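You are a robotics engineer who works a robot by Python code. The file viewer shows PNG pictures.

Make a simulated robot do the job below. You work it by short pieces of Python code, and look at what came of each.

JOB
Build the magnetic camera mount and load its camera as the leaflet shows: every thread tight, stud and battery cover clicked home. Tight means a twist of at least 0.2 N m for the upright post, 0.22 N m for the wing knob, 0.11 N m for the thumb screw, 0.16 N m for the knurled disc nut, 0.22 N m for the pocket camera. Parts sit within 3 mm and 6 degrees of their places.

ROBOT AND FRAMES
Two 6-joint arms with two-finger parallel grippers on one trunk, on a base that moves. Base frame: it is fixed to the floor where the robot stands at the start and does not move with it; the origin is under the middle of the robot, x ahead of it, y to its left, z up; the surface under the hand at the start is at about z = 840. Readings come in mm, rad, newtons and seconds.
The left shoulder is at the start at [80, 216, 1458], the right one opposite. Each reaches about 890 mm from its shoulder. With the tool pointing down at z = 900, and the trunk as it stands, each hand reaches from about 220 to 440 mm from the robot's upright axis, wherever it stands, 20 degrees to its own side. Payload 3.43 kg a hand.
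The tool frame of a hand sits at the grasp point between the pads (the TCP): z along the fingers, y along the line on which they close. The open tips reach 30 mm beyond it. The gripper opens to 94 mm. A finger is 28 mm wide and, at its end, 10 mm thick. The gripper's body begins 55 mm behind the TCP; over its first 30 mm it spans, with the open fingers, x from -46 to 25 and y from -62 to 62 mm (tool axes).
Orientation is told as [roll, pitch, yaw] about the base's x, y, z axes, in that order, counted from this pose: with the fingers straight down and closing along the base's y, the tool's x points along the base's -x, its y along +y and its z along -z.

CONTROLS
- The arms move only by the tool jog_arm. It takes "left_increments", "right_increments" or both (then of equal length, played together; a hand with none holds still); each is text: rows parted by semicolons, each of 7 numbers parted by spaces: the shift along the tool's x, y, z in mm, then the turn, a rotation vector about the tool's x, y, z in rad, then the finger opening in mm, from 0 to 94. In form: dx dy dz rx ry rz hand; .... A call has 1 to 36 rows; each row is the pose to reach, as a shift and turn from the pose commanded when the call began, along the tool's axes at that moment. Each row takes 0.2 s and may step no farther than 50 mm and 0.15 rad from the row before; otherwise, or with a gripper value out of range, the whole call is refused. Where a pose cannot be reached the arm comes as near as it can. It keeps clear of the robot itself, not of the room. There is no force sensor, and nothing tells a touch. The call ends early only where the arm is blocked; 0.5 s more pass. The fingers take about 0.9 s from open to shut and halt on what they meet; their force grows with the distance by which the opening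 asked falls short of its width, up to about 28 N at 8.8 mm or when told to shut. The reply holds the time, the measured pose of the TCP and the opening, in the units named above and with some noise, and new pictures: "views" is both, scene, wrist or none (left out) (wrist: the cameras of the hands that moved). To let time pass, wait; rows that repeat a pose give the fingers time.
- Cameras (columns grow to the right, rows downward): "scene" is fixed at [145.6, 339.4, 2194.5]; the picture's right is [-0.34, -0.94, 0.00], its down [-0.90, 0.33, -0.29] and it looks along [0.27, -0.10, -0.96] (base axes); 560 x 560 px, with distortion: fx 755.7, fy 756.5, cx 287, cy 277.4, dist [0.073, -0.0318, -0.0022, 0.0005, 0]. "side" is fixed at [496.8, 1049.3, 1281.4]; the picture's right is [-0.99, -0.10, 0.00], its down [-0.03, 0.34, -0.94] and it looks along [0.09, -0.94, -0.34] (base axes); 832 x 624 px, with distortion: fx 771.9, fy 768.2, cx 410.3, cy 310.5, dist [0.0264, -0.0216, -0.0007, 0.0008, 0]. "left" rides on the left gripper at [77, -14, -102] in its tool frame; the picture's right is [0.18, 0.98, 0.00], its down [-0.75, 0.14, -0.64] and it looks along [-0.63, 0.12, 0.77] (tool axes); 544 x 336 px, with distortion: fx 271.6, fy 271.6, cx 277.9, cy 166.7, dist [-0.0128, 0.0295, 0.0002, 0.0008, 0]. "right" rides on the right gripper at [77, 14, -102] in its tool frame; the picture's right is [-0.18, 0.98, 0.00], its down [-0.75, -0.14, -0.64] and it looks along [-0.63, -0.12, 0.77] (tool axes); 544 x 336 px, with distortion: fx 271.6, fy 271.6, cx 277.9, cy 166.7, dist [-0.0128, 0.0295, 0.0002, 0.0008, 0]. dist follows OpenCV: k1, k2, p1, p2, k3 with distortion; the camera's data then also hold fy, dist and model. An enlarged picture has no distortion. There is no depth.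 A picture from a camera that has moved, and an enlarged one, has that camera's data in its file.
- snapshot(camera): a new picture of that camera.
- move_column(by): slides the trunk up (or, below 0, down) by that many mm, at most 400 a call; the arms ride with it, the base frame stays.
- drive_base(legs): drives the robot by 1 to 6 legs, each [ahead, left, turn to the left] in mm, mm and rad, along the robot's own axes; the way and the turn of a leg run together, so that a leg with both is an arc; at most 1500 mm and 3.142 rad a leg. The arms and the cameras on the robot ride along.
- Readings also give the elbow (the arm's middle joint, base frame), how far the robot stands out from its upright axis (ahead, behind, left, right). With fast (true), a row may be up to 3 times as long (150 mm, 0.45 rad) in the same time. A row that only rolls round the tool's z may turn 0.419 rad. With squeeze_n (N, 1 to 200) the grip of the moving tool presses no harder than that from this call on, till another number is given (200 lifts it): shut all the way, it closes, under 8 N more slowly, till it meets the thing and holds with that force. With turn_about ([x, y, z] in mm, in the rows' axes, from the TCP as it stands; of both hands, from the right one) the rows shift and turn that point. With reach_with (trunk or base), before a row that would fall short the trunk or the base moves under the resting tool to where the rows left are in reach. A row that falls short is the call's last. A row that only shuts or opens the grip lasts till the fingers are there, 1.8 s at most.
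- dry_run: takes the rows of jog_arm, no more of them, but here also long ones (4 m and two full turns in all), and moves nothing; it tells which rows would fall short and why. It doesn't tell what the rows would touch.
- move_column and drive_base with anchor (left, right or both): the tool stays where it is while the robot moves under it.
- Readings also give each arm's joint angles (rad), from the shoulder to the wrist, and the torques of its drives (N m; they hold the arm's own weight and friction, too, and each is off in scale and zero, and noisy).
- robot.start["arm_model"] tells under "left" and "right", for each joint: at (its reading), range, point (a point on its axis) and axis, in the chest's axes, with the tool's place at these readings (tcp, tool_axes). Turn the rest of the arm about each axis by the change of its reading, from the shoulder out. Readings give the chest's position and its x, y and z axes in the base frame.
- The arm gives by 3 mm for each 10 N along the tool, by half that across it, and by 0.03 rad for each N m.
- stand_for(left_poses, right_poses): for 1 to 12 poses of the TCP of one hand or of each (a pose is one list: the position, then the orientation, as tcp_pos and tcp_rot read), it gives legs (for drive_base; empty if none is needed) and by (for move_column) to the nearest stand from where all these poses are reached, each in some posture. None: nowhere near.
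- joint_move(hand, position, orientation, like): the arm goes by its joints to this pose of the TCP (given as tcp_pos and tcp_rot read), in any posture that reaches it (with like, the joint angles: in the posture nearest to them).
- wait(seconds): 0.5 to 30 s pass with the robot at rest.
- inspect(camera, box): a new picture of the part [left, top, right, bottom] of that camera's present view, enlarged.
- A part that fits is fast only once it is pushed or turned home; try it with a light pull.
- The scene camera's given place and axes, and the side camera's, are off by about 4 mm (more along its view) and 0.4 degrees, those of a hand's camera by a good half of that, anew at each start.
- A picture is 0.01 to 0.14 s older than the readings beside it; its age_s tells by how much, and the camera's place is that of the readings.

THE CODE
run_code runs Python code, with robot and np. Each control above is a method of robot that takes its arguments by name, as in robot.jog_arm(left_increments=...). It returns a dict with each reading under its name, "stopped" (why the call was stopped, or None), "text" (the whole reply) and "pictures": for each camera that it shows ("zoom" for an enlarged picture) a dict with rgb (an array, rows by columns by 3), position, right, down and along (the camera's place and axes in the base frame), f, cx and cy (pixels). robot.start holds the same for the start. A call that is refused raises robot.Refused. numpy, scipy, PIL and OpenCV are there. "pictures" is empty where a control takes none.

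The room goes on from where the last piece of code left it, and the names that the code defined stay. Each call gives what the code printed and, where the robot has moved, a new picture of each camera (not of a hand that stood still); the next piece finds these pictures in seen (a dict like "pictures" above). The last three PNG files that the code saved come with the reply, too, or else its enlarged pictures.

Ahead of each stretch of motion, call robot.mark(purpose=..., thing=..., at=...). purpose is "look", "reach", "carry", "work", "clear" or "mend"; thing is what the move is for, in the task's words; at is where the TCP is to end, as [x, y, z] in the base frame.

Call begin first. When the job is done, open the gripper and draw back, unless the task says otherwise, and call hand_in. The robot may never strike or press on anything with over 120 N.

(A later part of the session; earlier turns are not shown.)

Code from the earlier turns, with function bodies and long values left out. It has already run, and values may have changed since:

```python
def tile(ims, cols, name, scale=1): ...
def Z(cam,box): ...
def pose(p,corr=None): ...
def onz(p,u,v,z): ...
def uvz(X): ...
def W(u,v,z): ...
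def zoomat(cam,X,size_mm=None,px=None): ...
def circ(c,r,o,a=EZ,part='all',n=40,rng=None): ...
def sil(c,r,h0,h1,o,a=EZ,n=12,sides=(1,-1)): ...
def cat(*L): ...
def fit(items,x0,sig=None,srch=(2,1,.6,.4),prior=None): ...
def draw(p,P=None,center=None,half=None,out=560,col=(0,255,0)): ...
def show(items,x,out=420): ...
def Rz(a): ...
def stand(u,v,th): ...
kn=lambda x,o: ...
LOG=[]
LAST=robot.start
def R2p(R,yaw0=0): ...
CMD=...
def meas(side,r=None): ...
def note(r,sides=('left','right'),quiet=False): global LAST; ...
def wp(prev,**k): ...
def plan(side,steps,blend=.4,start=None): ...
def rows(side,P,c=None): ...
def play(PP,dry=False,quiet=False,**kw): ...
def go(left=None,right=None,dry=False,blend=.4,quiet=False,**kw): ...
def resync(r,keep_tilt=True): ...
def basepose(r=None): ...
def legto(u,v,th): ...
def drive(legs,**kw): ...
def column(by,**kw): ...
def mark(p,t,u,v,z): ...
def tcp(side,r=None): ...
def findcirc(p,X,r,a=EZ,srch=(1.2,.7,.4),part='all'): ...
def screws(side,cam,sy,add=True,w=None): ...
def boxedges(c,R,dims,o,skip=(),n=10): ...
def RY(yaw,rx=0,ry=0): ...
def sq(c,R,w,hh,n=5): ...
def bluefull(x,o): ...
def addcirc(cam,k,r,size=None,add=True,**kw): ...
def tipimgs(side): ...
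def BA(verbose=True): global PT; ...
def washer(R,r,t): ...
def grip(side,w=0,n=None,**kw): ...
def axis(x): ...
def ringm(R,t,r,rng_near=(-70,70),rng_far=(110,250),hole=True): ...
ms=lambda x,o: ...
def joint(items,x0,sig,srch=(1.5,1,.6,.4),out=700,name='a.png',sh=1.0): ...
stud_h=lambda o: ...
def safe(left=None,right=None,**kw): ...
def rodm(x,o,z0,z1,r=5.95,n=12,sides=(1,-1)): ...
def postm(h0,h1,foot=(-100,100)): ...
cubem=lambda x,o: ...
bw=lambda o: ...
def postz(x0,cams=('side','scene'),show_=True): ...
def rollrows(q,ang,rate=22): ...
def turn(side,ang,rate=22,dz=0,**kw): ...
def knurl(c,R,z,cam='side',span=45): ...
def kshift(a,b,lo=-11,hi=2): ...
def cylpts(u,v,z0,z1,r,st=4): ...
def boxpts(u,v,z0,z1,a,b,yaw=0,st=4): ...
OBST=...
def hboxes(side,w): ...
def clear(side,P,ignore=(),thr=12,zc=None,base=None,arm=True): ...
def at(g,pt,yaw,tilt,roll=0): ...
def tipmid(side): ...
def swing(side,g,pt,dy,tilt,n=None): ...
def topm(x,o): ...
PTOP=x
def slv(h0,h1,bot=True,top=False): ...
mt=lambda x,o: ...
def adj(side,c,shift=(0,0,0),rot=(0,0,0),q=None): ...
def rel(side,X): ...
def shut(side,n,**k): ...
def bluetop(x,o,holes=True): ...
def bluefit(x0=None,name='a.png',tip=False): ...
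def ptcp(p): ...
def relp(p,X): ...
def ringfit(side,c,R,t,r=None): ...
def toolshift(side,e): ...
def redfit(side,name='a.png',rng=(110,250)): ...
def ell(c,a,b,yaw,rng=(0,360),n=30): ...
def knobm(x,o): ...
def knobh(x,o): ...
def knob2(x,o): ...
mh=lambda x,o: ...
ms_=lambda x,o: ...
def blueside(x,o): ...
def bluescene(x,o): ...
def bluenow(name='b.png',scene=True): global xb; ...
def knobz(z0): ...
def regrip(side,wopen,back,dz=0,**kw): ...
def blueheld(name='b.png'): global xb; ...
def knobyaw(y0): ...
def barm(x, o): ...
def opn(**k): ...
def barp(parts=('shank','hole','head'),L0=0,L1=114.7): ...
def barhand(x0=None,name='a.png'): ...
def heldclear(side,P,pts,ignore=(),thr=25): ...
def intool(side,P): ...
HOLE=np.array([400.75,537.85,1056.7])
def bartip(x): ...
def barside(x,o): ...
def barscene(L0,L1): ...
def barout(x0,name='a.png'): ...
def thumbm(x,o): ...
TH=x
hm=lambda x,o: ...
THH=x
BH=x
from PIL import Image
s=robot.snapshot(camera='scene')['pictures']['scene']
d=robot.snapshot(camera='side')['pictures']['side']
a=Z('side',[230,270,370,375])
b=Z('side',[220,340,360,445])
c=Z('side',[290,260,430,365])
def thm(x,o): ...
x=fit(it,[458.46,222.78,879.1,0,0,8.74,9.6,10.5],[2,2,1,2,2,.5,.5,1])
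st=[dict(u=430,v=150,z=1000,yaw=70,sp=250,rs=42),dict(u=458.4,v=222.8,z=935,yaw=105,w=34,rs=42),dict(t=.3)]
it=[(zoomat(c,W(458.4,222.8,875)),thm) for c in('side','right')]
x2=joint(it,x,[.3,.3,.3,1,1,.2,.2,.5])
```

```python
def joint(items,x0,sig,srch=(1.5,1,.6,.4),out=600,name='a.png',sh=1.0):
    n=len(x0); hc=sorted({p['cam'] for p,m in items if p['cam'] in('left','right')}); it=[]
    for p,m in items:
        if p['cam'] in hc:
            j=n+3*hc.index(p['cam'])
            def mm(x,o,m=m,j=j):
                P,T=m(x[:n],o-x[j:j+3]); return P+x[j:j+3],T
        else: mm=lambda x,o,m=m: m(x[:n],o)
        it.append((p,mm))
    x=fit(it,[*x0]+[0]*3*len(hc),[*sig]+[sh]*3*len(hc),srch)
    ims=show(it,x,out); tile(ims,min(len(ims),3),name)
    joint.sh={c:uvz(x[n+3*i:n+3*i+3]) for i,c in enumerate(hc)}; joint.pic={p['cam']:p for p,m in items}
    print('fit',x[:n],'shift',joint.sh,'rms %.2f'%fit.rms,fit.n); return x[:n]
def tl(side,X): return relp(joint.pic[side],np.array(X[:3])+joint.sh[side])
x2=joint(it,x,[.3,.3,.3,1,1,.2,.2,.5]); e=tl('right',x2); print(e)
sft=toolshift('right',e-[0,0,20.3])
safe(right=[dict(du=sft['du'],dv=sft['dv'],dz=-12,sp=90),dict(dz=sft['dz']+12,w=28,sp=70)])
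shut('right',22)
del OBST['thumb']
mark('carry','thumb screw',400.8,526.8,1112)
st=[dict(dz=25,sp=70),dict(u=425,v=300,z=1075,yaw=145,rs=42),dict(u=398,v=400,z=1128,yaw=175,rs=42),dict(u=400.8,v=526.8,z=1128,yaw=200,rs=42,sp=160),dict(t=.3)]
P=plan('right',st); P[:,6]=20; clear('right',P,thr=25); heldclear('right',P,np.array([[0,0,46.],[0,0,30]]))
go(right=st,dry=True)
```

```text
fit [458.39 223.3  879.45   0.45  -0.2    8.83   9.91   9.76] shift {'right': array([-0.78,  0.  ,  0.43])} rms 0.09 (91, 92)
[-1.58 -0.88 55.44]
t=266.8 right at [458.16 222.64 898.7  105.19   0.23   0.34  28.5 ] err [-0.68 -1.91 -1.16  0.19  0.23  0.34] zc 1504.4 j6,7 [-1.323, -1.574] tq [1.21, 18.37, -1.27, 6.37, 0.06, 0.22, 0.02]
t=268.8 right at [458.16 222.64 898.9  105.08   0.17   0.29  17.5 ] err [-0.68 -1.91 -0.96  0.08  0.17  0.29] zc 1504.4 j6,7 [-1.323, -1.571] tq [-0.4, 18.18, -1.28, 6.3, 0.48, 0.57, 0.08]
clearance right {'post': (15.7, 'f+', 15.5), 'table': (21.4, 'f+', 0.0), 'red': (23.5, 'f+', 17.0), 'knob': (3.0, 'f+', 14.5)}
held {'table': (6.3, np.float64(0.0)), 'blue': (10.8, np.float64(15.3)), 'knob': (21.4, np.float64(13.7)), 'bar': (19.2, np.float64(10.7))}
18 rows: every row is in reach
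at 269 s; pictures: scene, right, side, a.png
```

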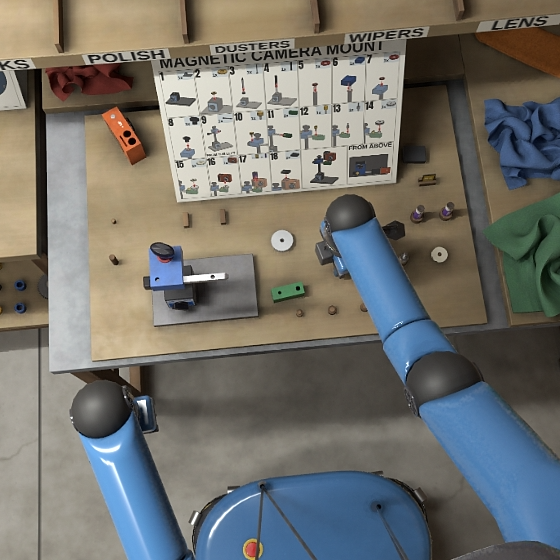

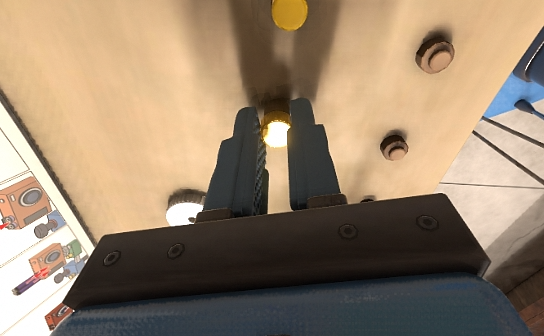

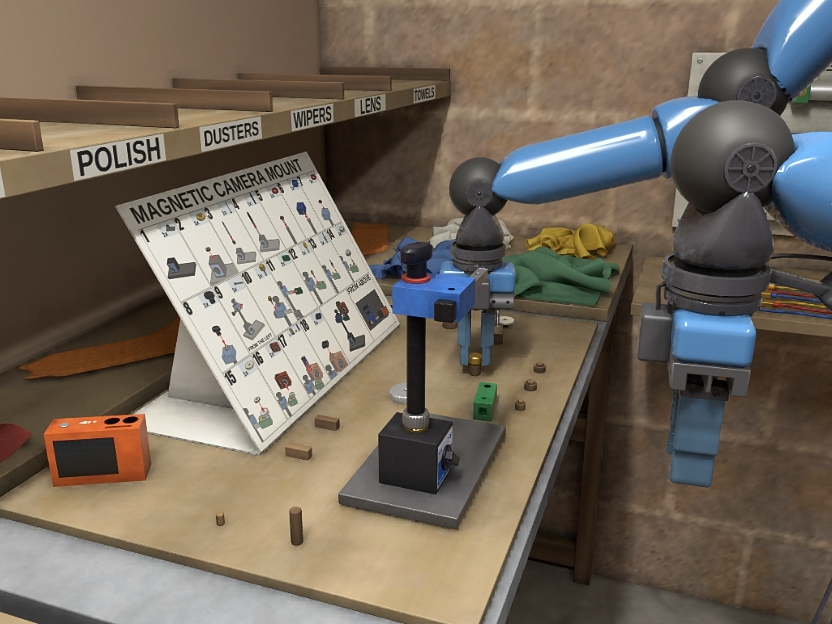

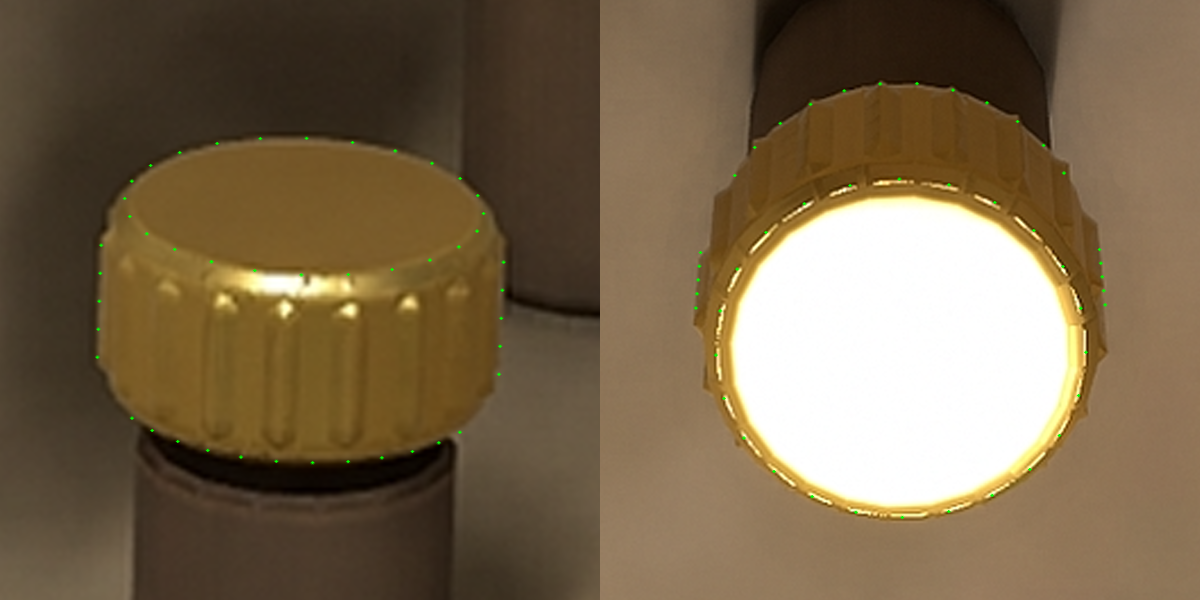

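```python
del OBST['knob']
a=np.linspace(0,2*np.pi,40); E=np.stack([19.3*np.cos(a),10.3*np.sin(a),0*a],1)@Rz(np.radians(68)).T
OBST['knob']=np.vstack([E*k+[438.45,512.75,z] for z in(1091,1095,1099,1103) for k in(1,.5)]+[cylpts(438.45,512.75,1075,1091,9.4)])
st=[dict(dz=25,sp=70),dict(u=425,v=300,z=1075,yaw=145,rs=42),dict(u=396,v=400,z=1128,yaw=175,rs=42),dict(u=396,v=500,z=1128,yaw=195,rs=42,sp=160),dict(u=401.3,v=528,z=1123,yaw=200,sp=100),dict(t=.3)]
P=plan('right',st); P[:,6]=20; clear('right',P,thr=25); heldclear('right',P,np.array([[0,0,46.],[0,0,30]]))
safe(right=st)
ps=zoomat('side',W(400.8,526.8,1082)); ph=zoomat('right',W(400.8,526.8,1082),60)
tile([ps['rgb'],ph['rgb']],2,'a.png')
```

```text
clearance right {'post': (12.5, 'f+', 17.0), 'table': (21.4, 'f+', 0.0), 'blue': (21.7, 'f+', 17.0), 'red': (18.5, 'f+', 17.0), 'knob': (6.4, 'f+', 17.0)}
held {'table': (6.2, np.float64(0.0)), 'blue': (5.9, np.float64(17.0)), 'bar': (15.5, np.float64(17.7))}
t=272.7 right at [ 400.56  527.34 1121.4   199.8     0.46   -0.11   17.5 ] err [-0.74 -0.66 -1.6  -0.2   0.46 -0.11] zc 1504.4 j6,7 [-1.731, -2.71] tq [0.87, 22.5, -1.27, 7.41, 0.02, 0.25, 0.12]
at 273 s; pictures: scene, right, side, a.png
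```

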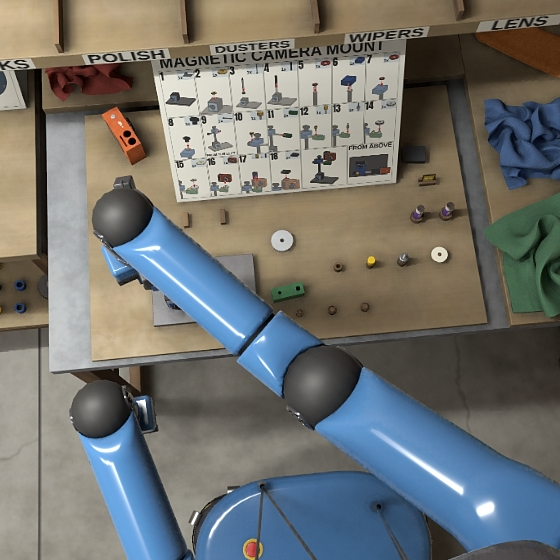

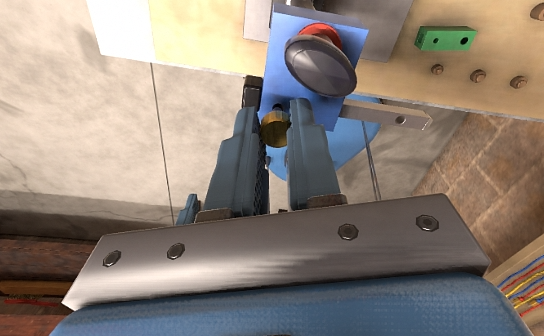

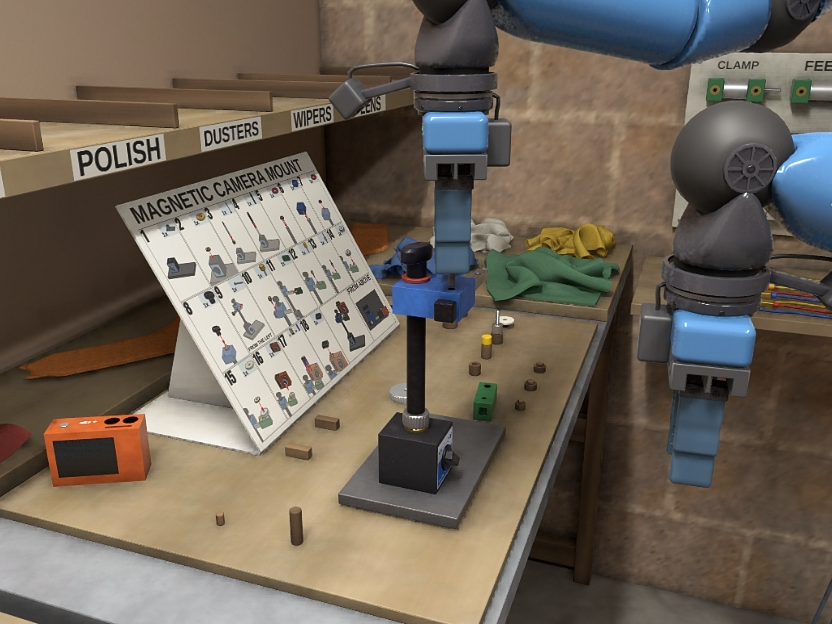

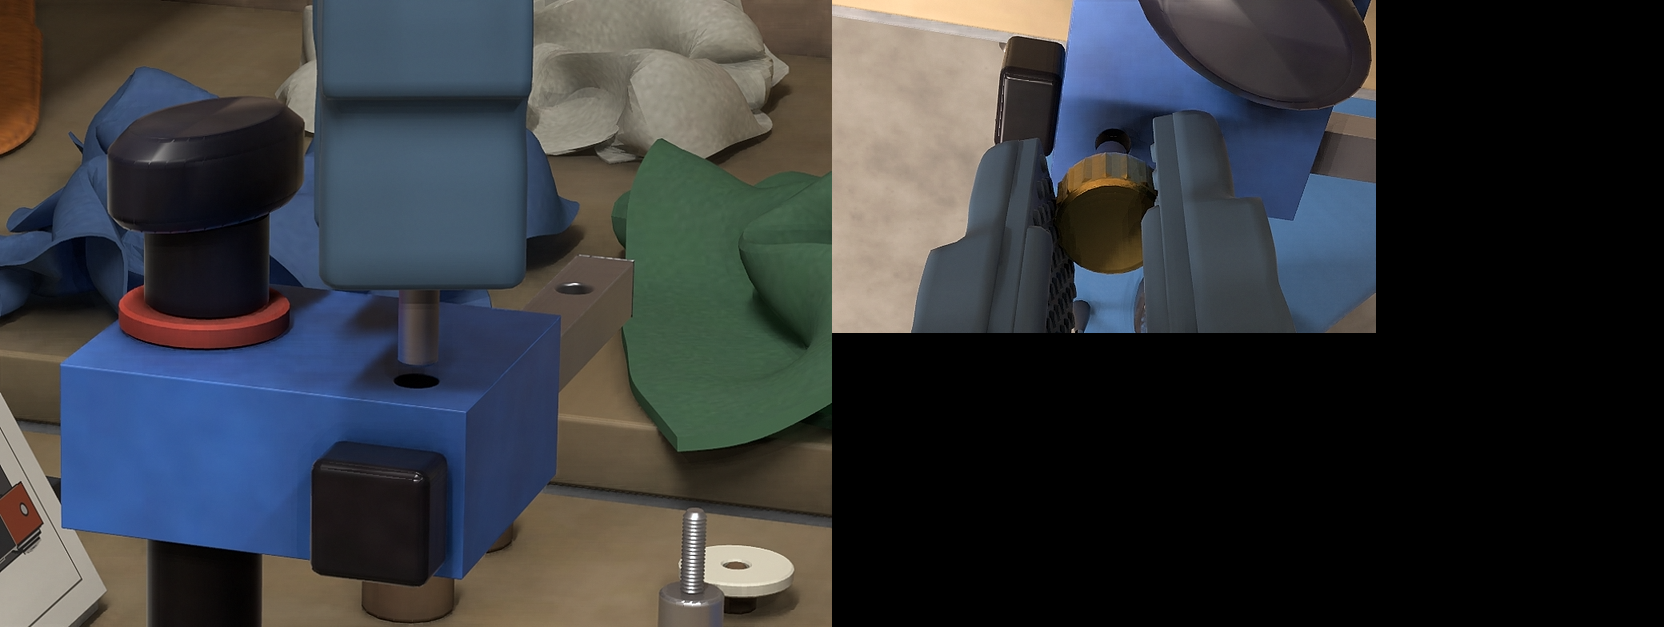

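```python
ps=zoomat('side',W(400.8,526.8,1078)); ph=zoomat('right',W(400.8,526.8,1075))
def m_s(x,o):
    c=W(*x[:3]); a=axis(x[3:5]); return cat(circ(W(*THH[:3]),THH[3],o,n=16),sil(c,x[5],1,9,o,a,n=8),circ(c,x[5],o,a,rng=(-60,60),n=8))
def m_h(x,o):
    c=W(*x[:3]); a=axis(x[3:5]); return cat(circ(W(*THH[:3]),THH[3],o,n=14,rng=(-100,100)),circ(c,x[5],o,a,rng=(-90,90),n=12))
x=joint([(ps,m_s),(ph,m_h)],[400.7,526.9,1074.8,0,0,3],[1.5,1.5,1,1,1,.1],srch=(1,.6,.4,.3))
print('tip-hole',x[:3]-THH[:3],'tip in tool',tl('right',x))
tile([draw(ps,None,W(400.8,526.8,1076),80,600),draw(ph,None,W(400.8,526.8,1076),110,600)],2,'b.png')
```

```text
fit [ 400.57  526.41 1075.03   -0.06    0.12    2.96] shift {'right': array([ 0.08, -0.14, -0.08])} rms 0.06 (50, 66)
tip-hole [-0.23 -0.37  3.41] tip in tool [ 0.81 -0.48 46.29]
at 273 s; pictures: a.png, b.png
```

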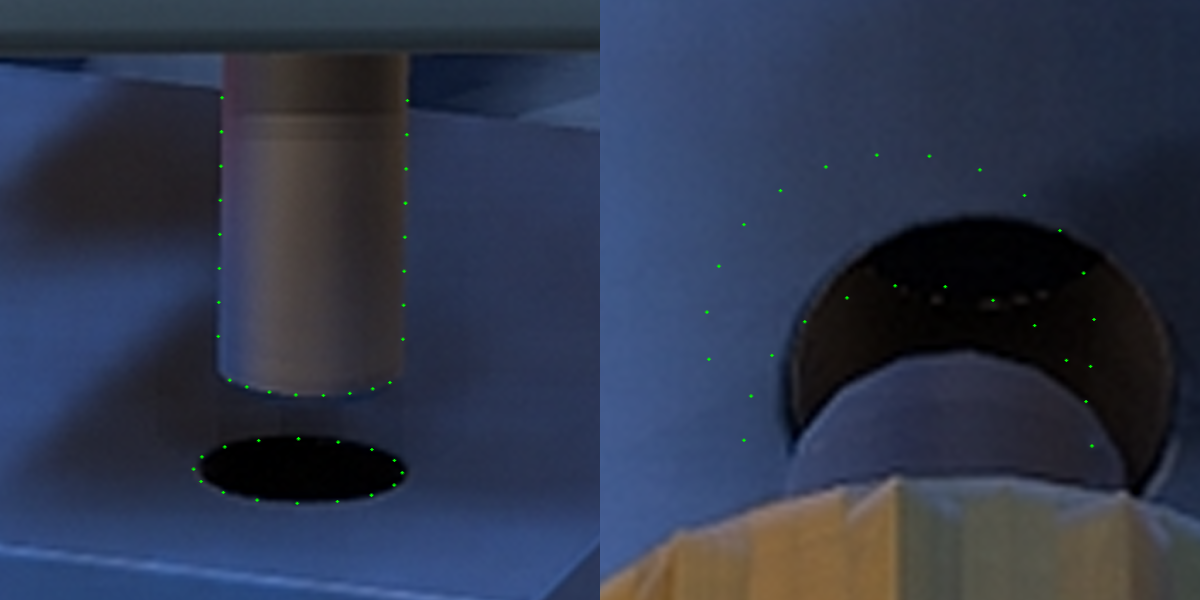

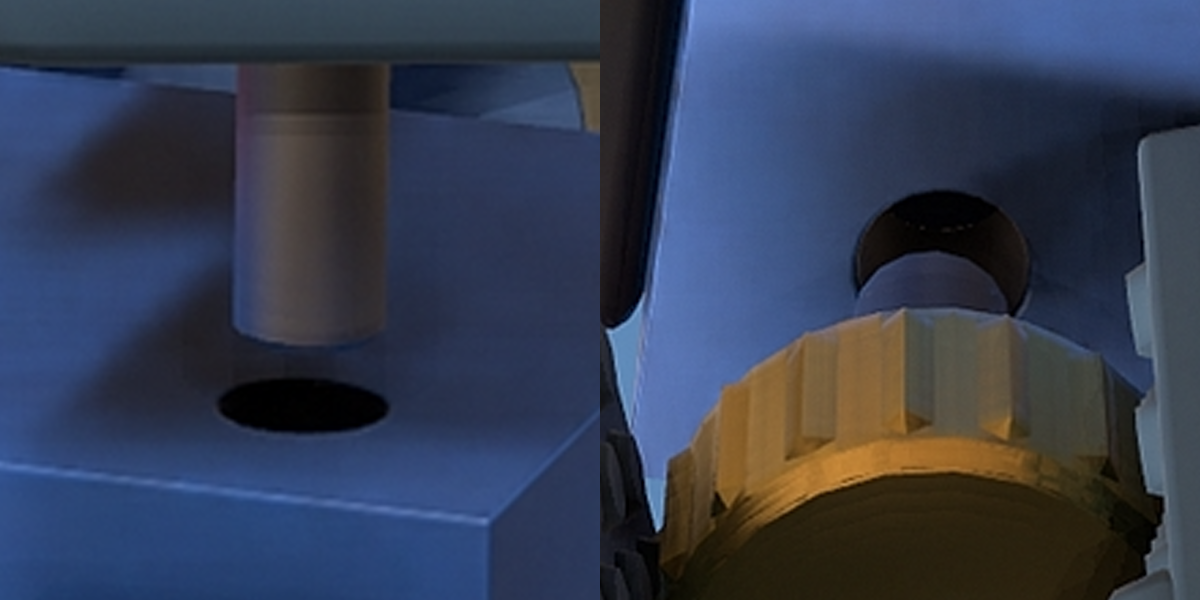

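```python
def joint(items,x0,sig,srch=(1.5,1,.6,.4),out=600,name='a.png',sh=1.0,sh0=None):
    n=len(x0); hc=sorted({p['cam'] for p,m in items if p['cam'] in('left','right')}); it=[]
    for p,m in items:
        if p['cam'] in hc:
            j=n+3*hc.index(p['cam'])
            def mm(x,o,m=m,j=j):
                P,T=m(x[:n],o-x[j:j+3]); return P+x[j:j+3],T
        else: mm=lambda x,o,m=m: m(x[:n],o)
        it.append((p,mm))
    s0=sum([list(W(*(sh0 or {}).get(c,[0,0,0]))) for c in hc],[])
    x=fit(it,[*x0]+s0,[*sig]+[sh]*3*len(hc),srch)
    ims=show(it,x,out); tile(ims,min(len(ims),3),name)
    joint.sh={c:uvz(x[n+3*i:n+3*i+3]) for i,c in enumerate(hc)}; joint.pic={p['cam']:p for p,m in items}
    print('fit',x[:n],'shift',joint.sh,'rms %.2f'%fit.rms,fit.n); return x[:n]
def pix(M,x,y): return (np.array([x,y])-M[:,2])/M[0,0]
im=draw(ph,None,W(400.8,526.8,1076),110,600); q=pix(draw.M,942-600,262)
h0=uvz(onz(ph,*q,1071.6))-THH[:3]; print(h0)
x=joint([(ps,m_s),(ph,m_h)],[400.7,526.9,1075,0,0,3],[1.5,1.5,1,1,1,.1],srch=(1,.6,.4,.3),sh0={'right':h0})
print('tip-hole',x[:3]-THH[:3],'tip in tool',tl('right',x))
```

```text
[-0.49 -1.65 -0.01]
fit [ 400.4   527.06 1075.22    0.19   -0.05    2.97] shift {'right': array([-0.74, -1.6 ,  0.12])} rms 0.07 (66, 66)
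tip-hole [-0.4   0.29  3.61] tip in tool [-0.39 -0.05 45.9 ]
at 273 s; pictures: a.png
```

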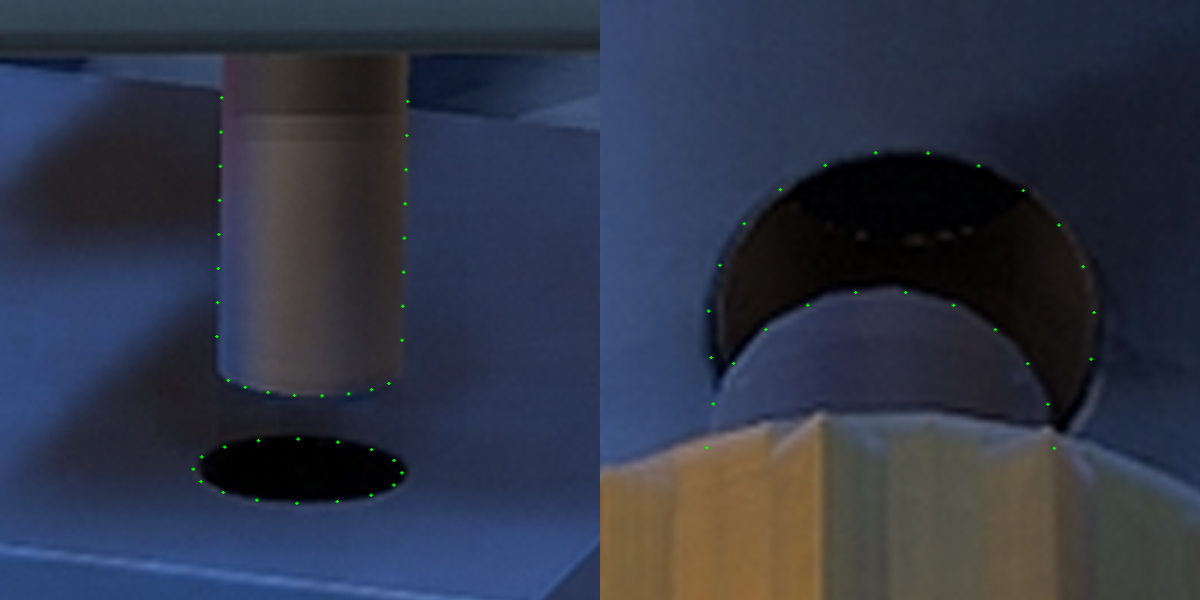

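```python
z0=meas('right')[2]-CMD['right'][2]
safe(right=[dict(du=.4,dv=-.3,dz=-1.5,t=.25),dict(dz=-10,sp=20),dict(t=.3)])
def fingz(side,X,name='a.png'):
    p=zoomat('side',W(*X)); return p
ps2=zoomat('side',W(400.8,526.8,1078)); ph2=zoomat('right',W(400.8,526.8,1075))
def mt(x,o):
    c=W(*x[:3]); return cat(circ(c,9.6,o,rng=(-45,45),n=14))
tile([ps['rgb'],ps2['rgb'],ph['rgb'],ph2['rgb']],2,'a.png'); print(z0,CMD['right'])
```

```text
t=274.4 right at [ 401.2   526.89 1112.6   199.8     0.34   -0.23   17.5 ] err [-0.5  -0.81  1.1  -0.2   0.34 -0.23] zc 1503.9 j6,7 [-1.7, -2.712] tq [2.23, 20.15, -1.19, 6.18, -0.38, 0.44, 0.07]
-1.599999999999909 [ 401.7  527.7 1111.5  200.     0.     0.     0. ]
at 274 s; pictures: scene, right, side, a.png
```

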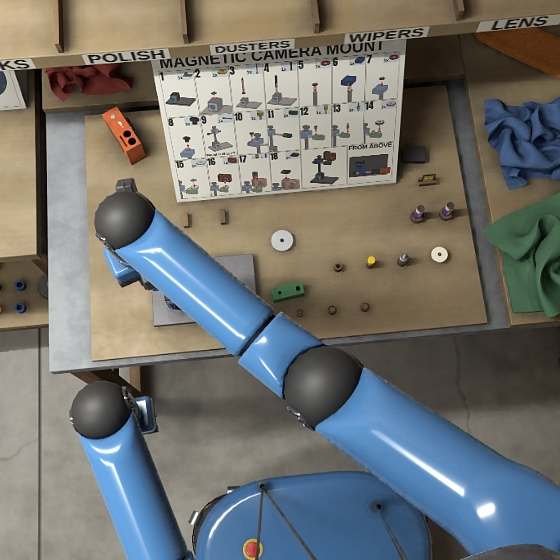

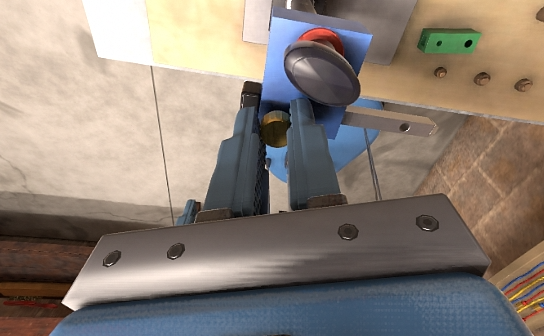

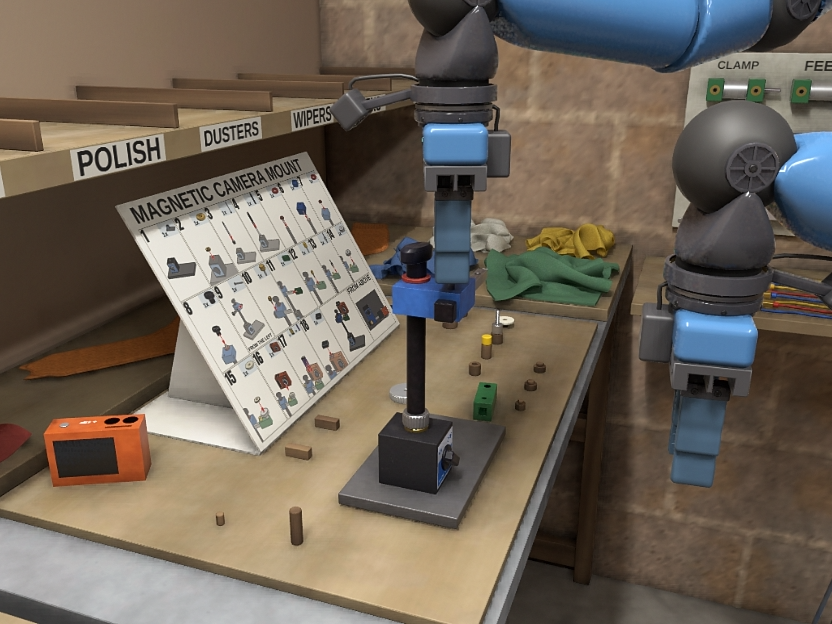

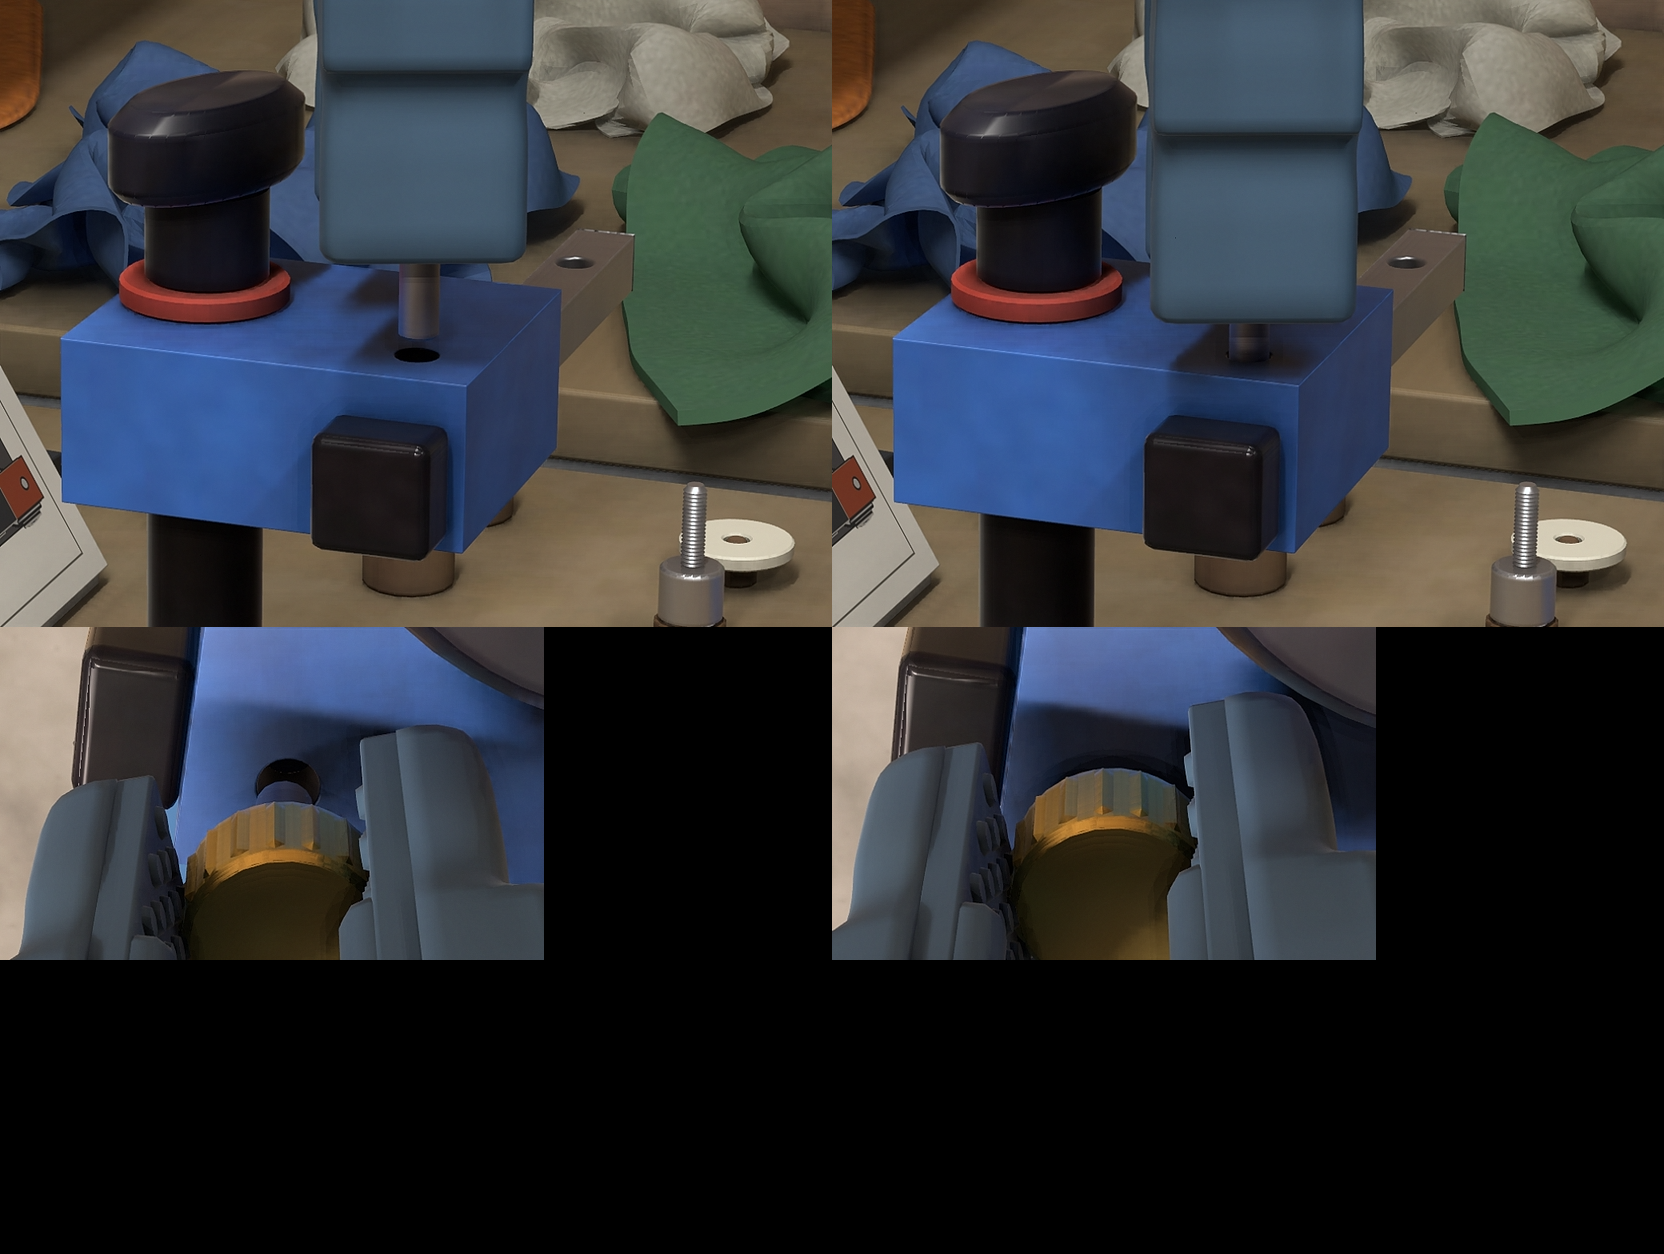

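```python
q=CMD['right'].copy(); q[:3]=[400.8,526.8,1108]; 
for w_ in(19,27):
    q[6]=w_; clear('right',np.array(rollrows(q,-330)),thr=10,ignore=('blue',))
mark('work','thumb screw',400.8,526.8,1108)
r=turn('right',-323)
ps3=zoomat('side',W(400.8,526.8,1078)); tile([ps2['rgb'],ps3['rgb']],2,'a.png')
```

```text
clearance right {'red': (4.4, 'f+', 12.0), 'knob': (0.0, 'F-', 6.5)}
clearance right {'post': (6.8, 'f-', 4.0), 'red': (3.0, 'f-', 6.5), 'knob': (0.0, 'F-', 3.5)}
t=278.0 right at [ 400.93  527.13 1112.2  -123.13   -0.17   -0.17   17.5 ] err [-0.77 -0.57  0.7  -0.13 -0.17 -0.17] zc 1503.9 j6,7 [-1.698, 2.925] tq [1.13, 21.24, -1.21, 6.5, -0.07, 0.37, 0.08]
at 278 s; pictures: scene, right, side, a.png
```

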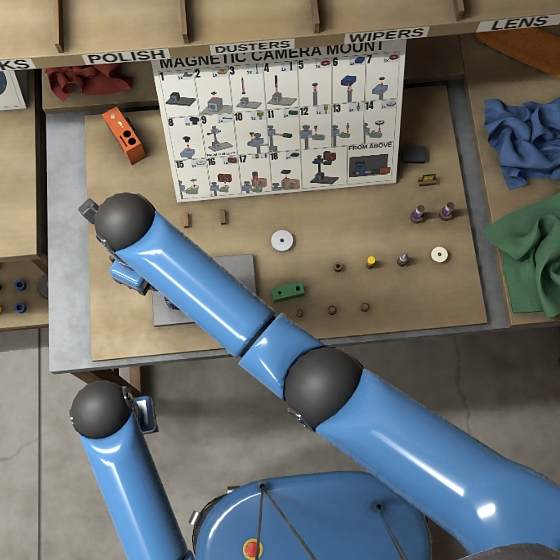

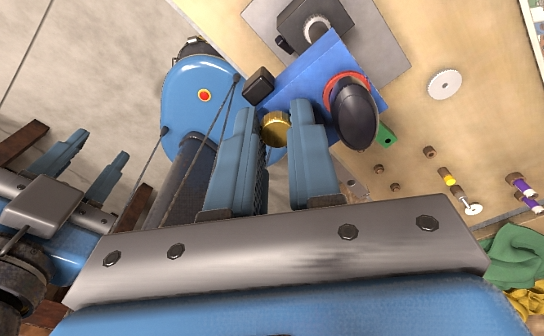

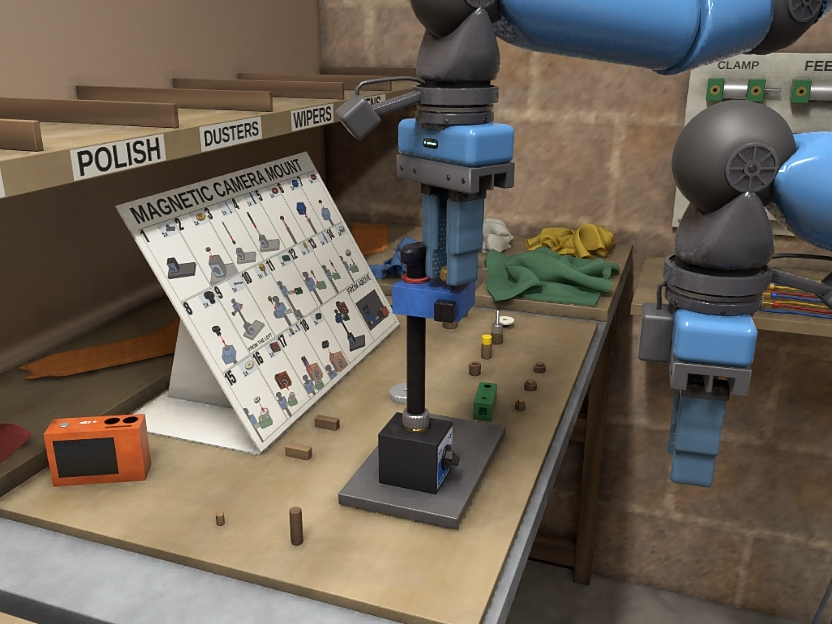

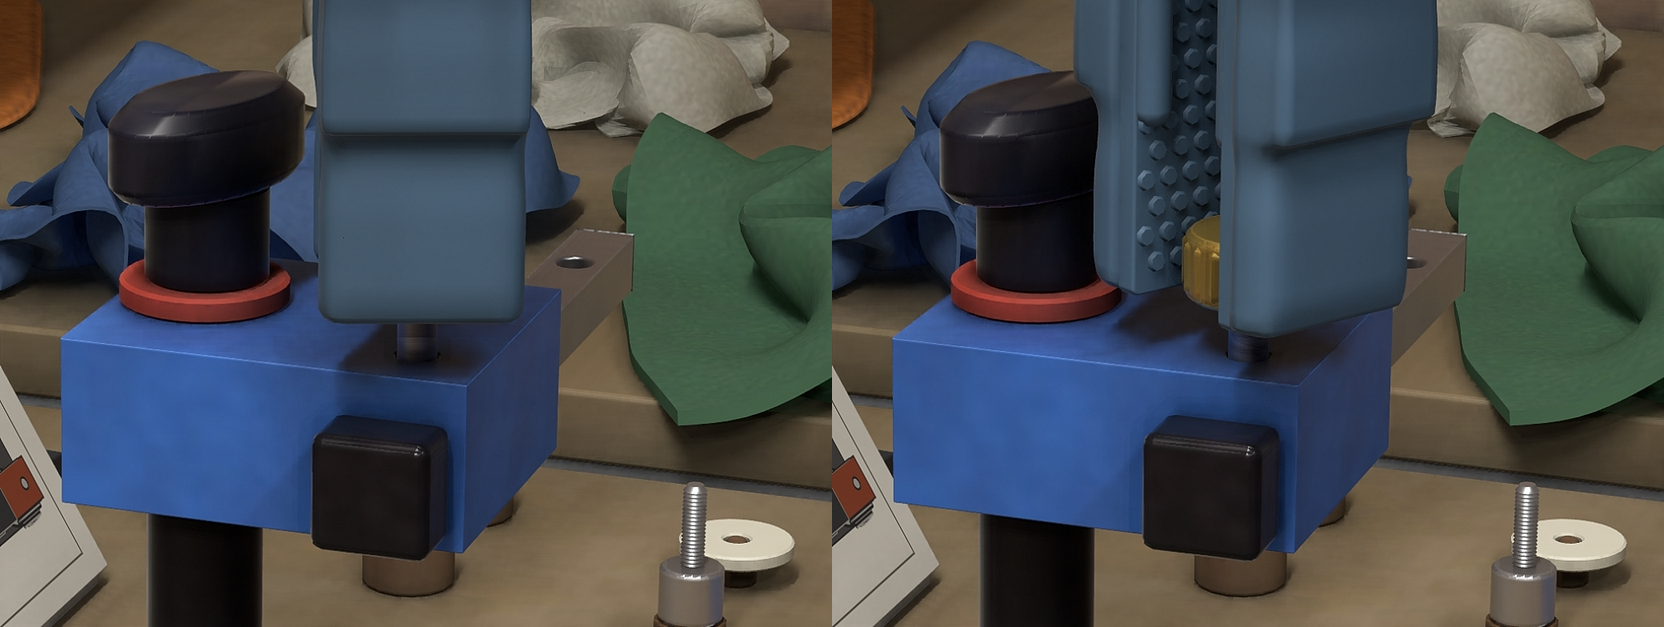

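```python
def headz(p,z0):
    m=lambda x,o: cat(circ(W(400.8,526.8,x[0]),8.9,o,rng=(-130,-50),n=10),circ(W(400.8,526.8,x[0]-9.8),9.3,o,rng=(-85,-40),n=8))
    m2=lambda x,o: cat(circ(W(400.8,526.8,x[0]),8.9,o,rng=(50,130),n=10),circ(W(400.8,526.8,x[0]-9.8),9.3,o,rng=(40,85),n=8))
    x=fit([(p,m)],[z0],[2],srch=(1,.6,.4)); return x[0],draw(p,m(x,pose(p)[0])[0],W(400.8,526.8,1084),110,500)
regrip('right',25,335); r=turn('right',-335)
ps4=zoomat('side',W(400.8,526.8,1078)); a=headz(ps3,1091.5); b=headz(ps4,1090.7); print(a[0],b[0]); tile([a[1],b[1]],2,'a.png')
```

```text
t=283.7 right at [ 401.49  526.96 1110.4   212.12    0.4    -0.4    17.7 ] err [-0.21 -0.74 -1.1   0.12  0.4  -0.4 ] zc 1504.4 j6,7 [-1.698, -2.929] tq [2.0, 23.1, -1.2, 7.66, -0.26, -0.04, 0.04]
t=287.5 right at [ 401.51  527.28 1110.   -123.19   -0.06   -0.34   17.7 ] err [-0.19 -0.42 -1.5  -0.19 -0.06 -0.34] zc 1504.3 j6,7 [-1.696, 2.925] tq [2.8, 25.94, -1.29, 8.95, -0.52, 0.65, 0.07]
1090.9945564856191 1090.0600181234943
at 287 s; pictures: scene, side, a.png
```

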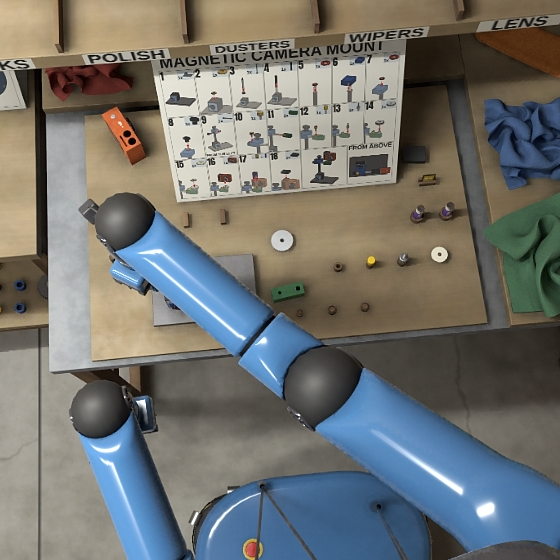

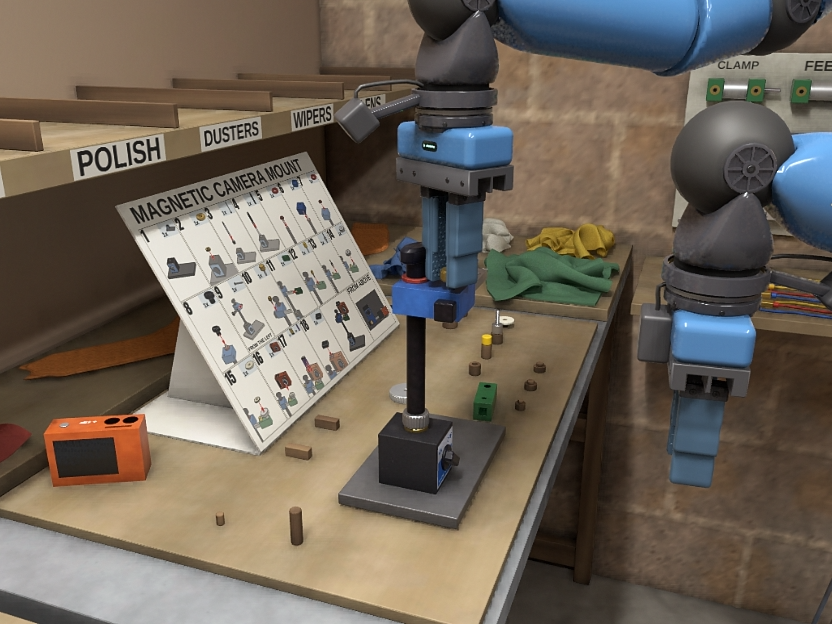

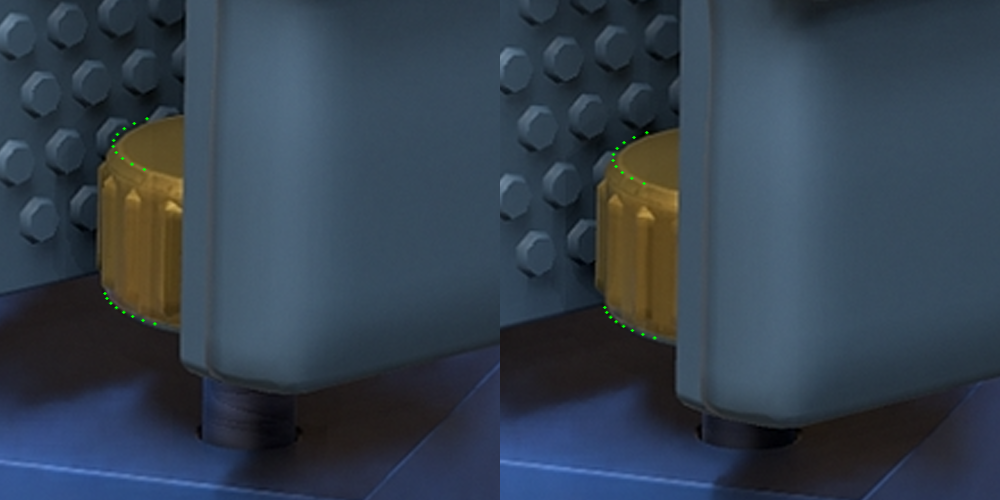

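```python
def tq7(side,n=1):
    return LAST[side+'_joint torques'][6]
hz=1090.06; ims=[]
for k in range(3):
    regrip('right',25,335,quiet=True); r=turn('right',-335)
    a=headz(zoomat('side',W(400.8,526.8,1078)),hz-.8); print('head',a[0],'drop',hz-a[0]); d_=hz-a[0]; hz=a[0]; ims.append(a[1])
    if d_<.75 or tq7('right')>.19: break
tile(ims,3,'a.png')
```

```text
t=297.3 right at [ 401.86  526.75 1109.5  -123.3     0.11   -0.11   17.6 ] err [ 0.16 -0.95 -2.   -0.3   0.11 -0.11] zc 1504.3 j6,7 [-1.695, 2.927] tq [2.67, 24.83, -1.15, 8.15, -0.65, 0.64, 0.1]
head 1089.0459637201445 drop 1.0140362798554179
t=306.3 right at [ 400.65  526.23 1110.6  -123.07   -0.     -0.29   17.7 ] err [-1.05 -1.47 -0.9  -0.07 -0.   -0.29] zc 1503.5 j6,7 [-1.698, 2.922] tq [2.98, 23.81, -1.29, 7.58, -0.63, 0.29, 0.07]
head 1088.1673680428644 drop 0.8785956772801455
t=315.0 right at [ 400.03  527.   1111.8  -122.73   -0.06   -0.57   17.7 ] err [-1.67 -0.7   0.3   0.27 -0.06 -0.57] zc 1503.5 j6,7 [-1.695, 2.916] tq [2.01, 22.9, -1.19, 7.16, -0.33, 0.55, 0.13]
head 1087.646849321313 drop 0.5205187215512979
at 315 s; pictures: scene, side, a.png
```

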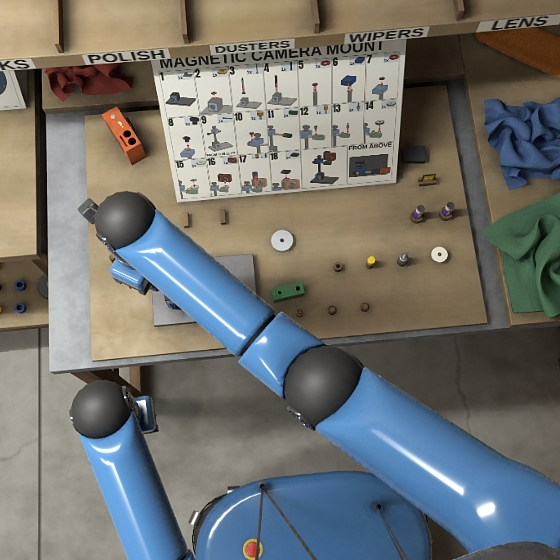

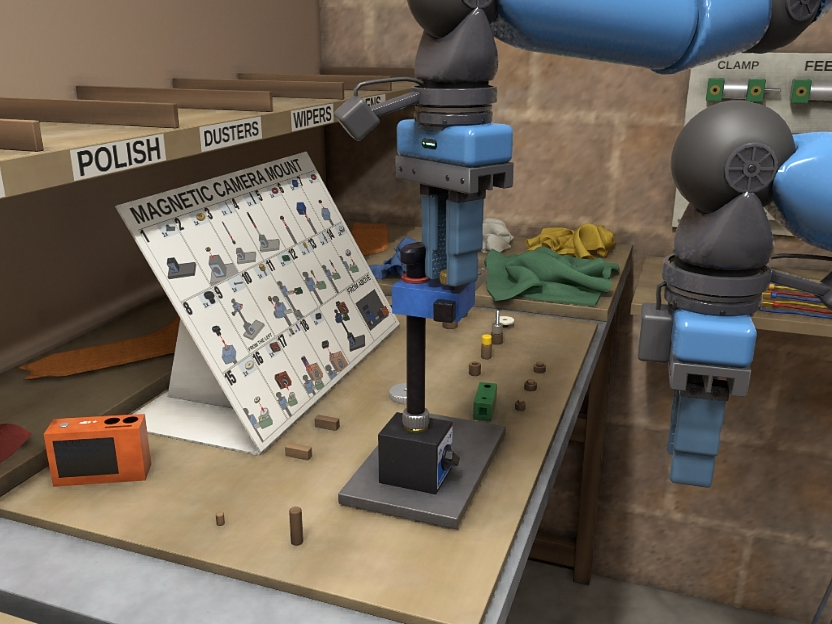

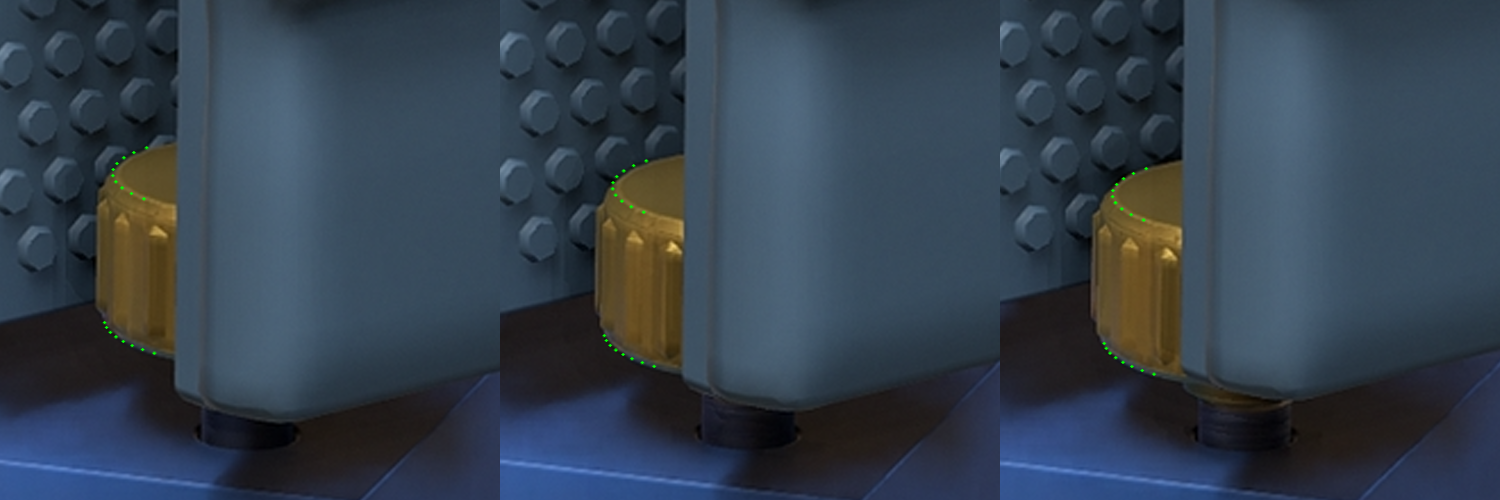

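```python
def tqs(side,n=4):
    o=[]
    for i in range(n):
        r=robot.wait(seconds=.5); note(r,quiet=True); o.append(r[side+'_joint torques'][6])
    print('j7 torque',o,np.mean(o),'yaw err',meas(side)[3]-CMD[side][3]); return np.mean(o)
tqs('right',4)
print([ (round(t,1),d['right_joint torques'][6]) for t,c,d in LOG[-22:]])
print(np.mean([d['right_joint torques'][6] for t,c,d in LOG if t<262]),np.std([d['right_joint torques'][6] for t,c,d in LOG if t<262]))
```

```text
j7 torque [0.02, 0.05, 0.06, 0.04] 0.0425 yaw err 0.2693122866547668
[(254.6, 0.06), (255.5, 0.06), (258.9, 0.05), (261.6, 0.08), (265.1, 0.11), (266.8, 0.02), (268.8, 0.08), (272.7, 0.12), (274.4, 0.07), (278.0, 0.08), (283.7, 0.04), (287.5, 0.07), (293.4, 0.06), (297.3, 0.1), (302.5, 0.1), (306.3, 0.07), (311.2, 0.09), (315.0, 0.13), (315.5, 0.02), (316.0, 0.05), (316.5, 0.06), (317.0, 0.04)]
0.04646464646464646 0.04278943349489926
at 317 s; pictures: scene, side
```

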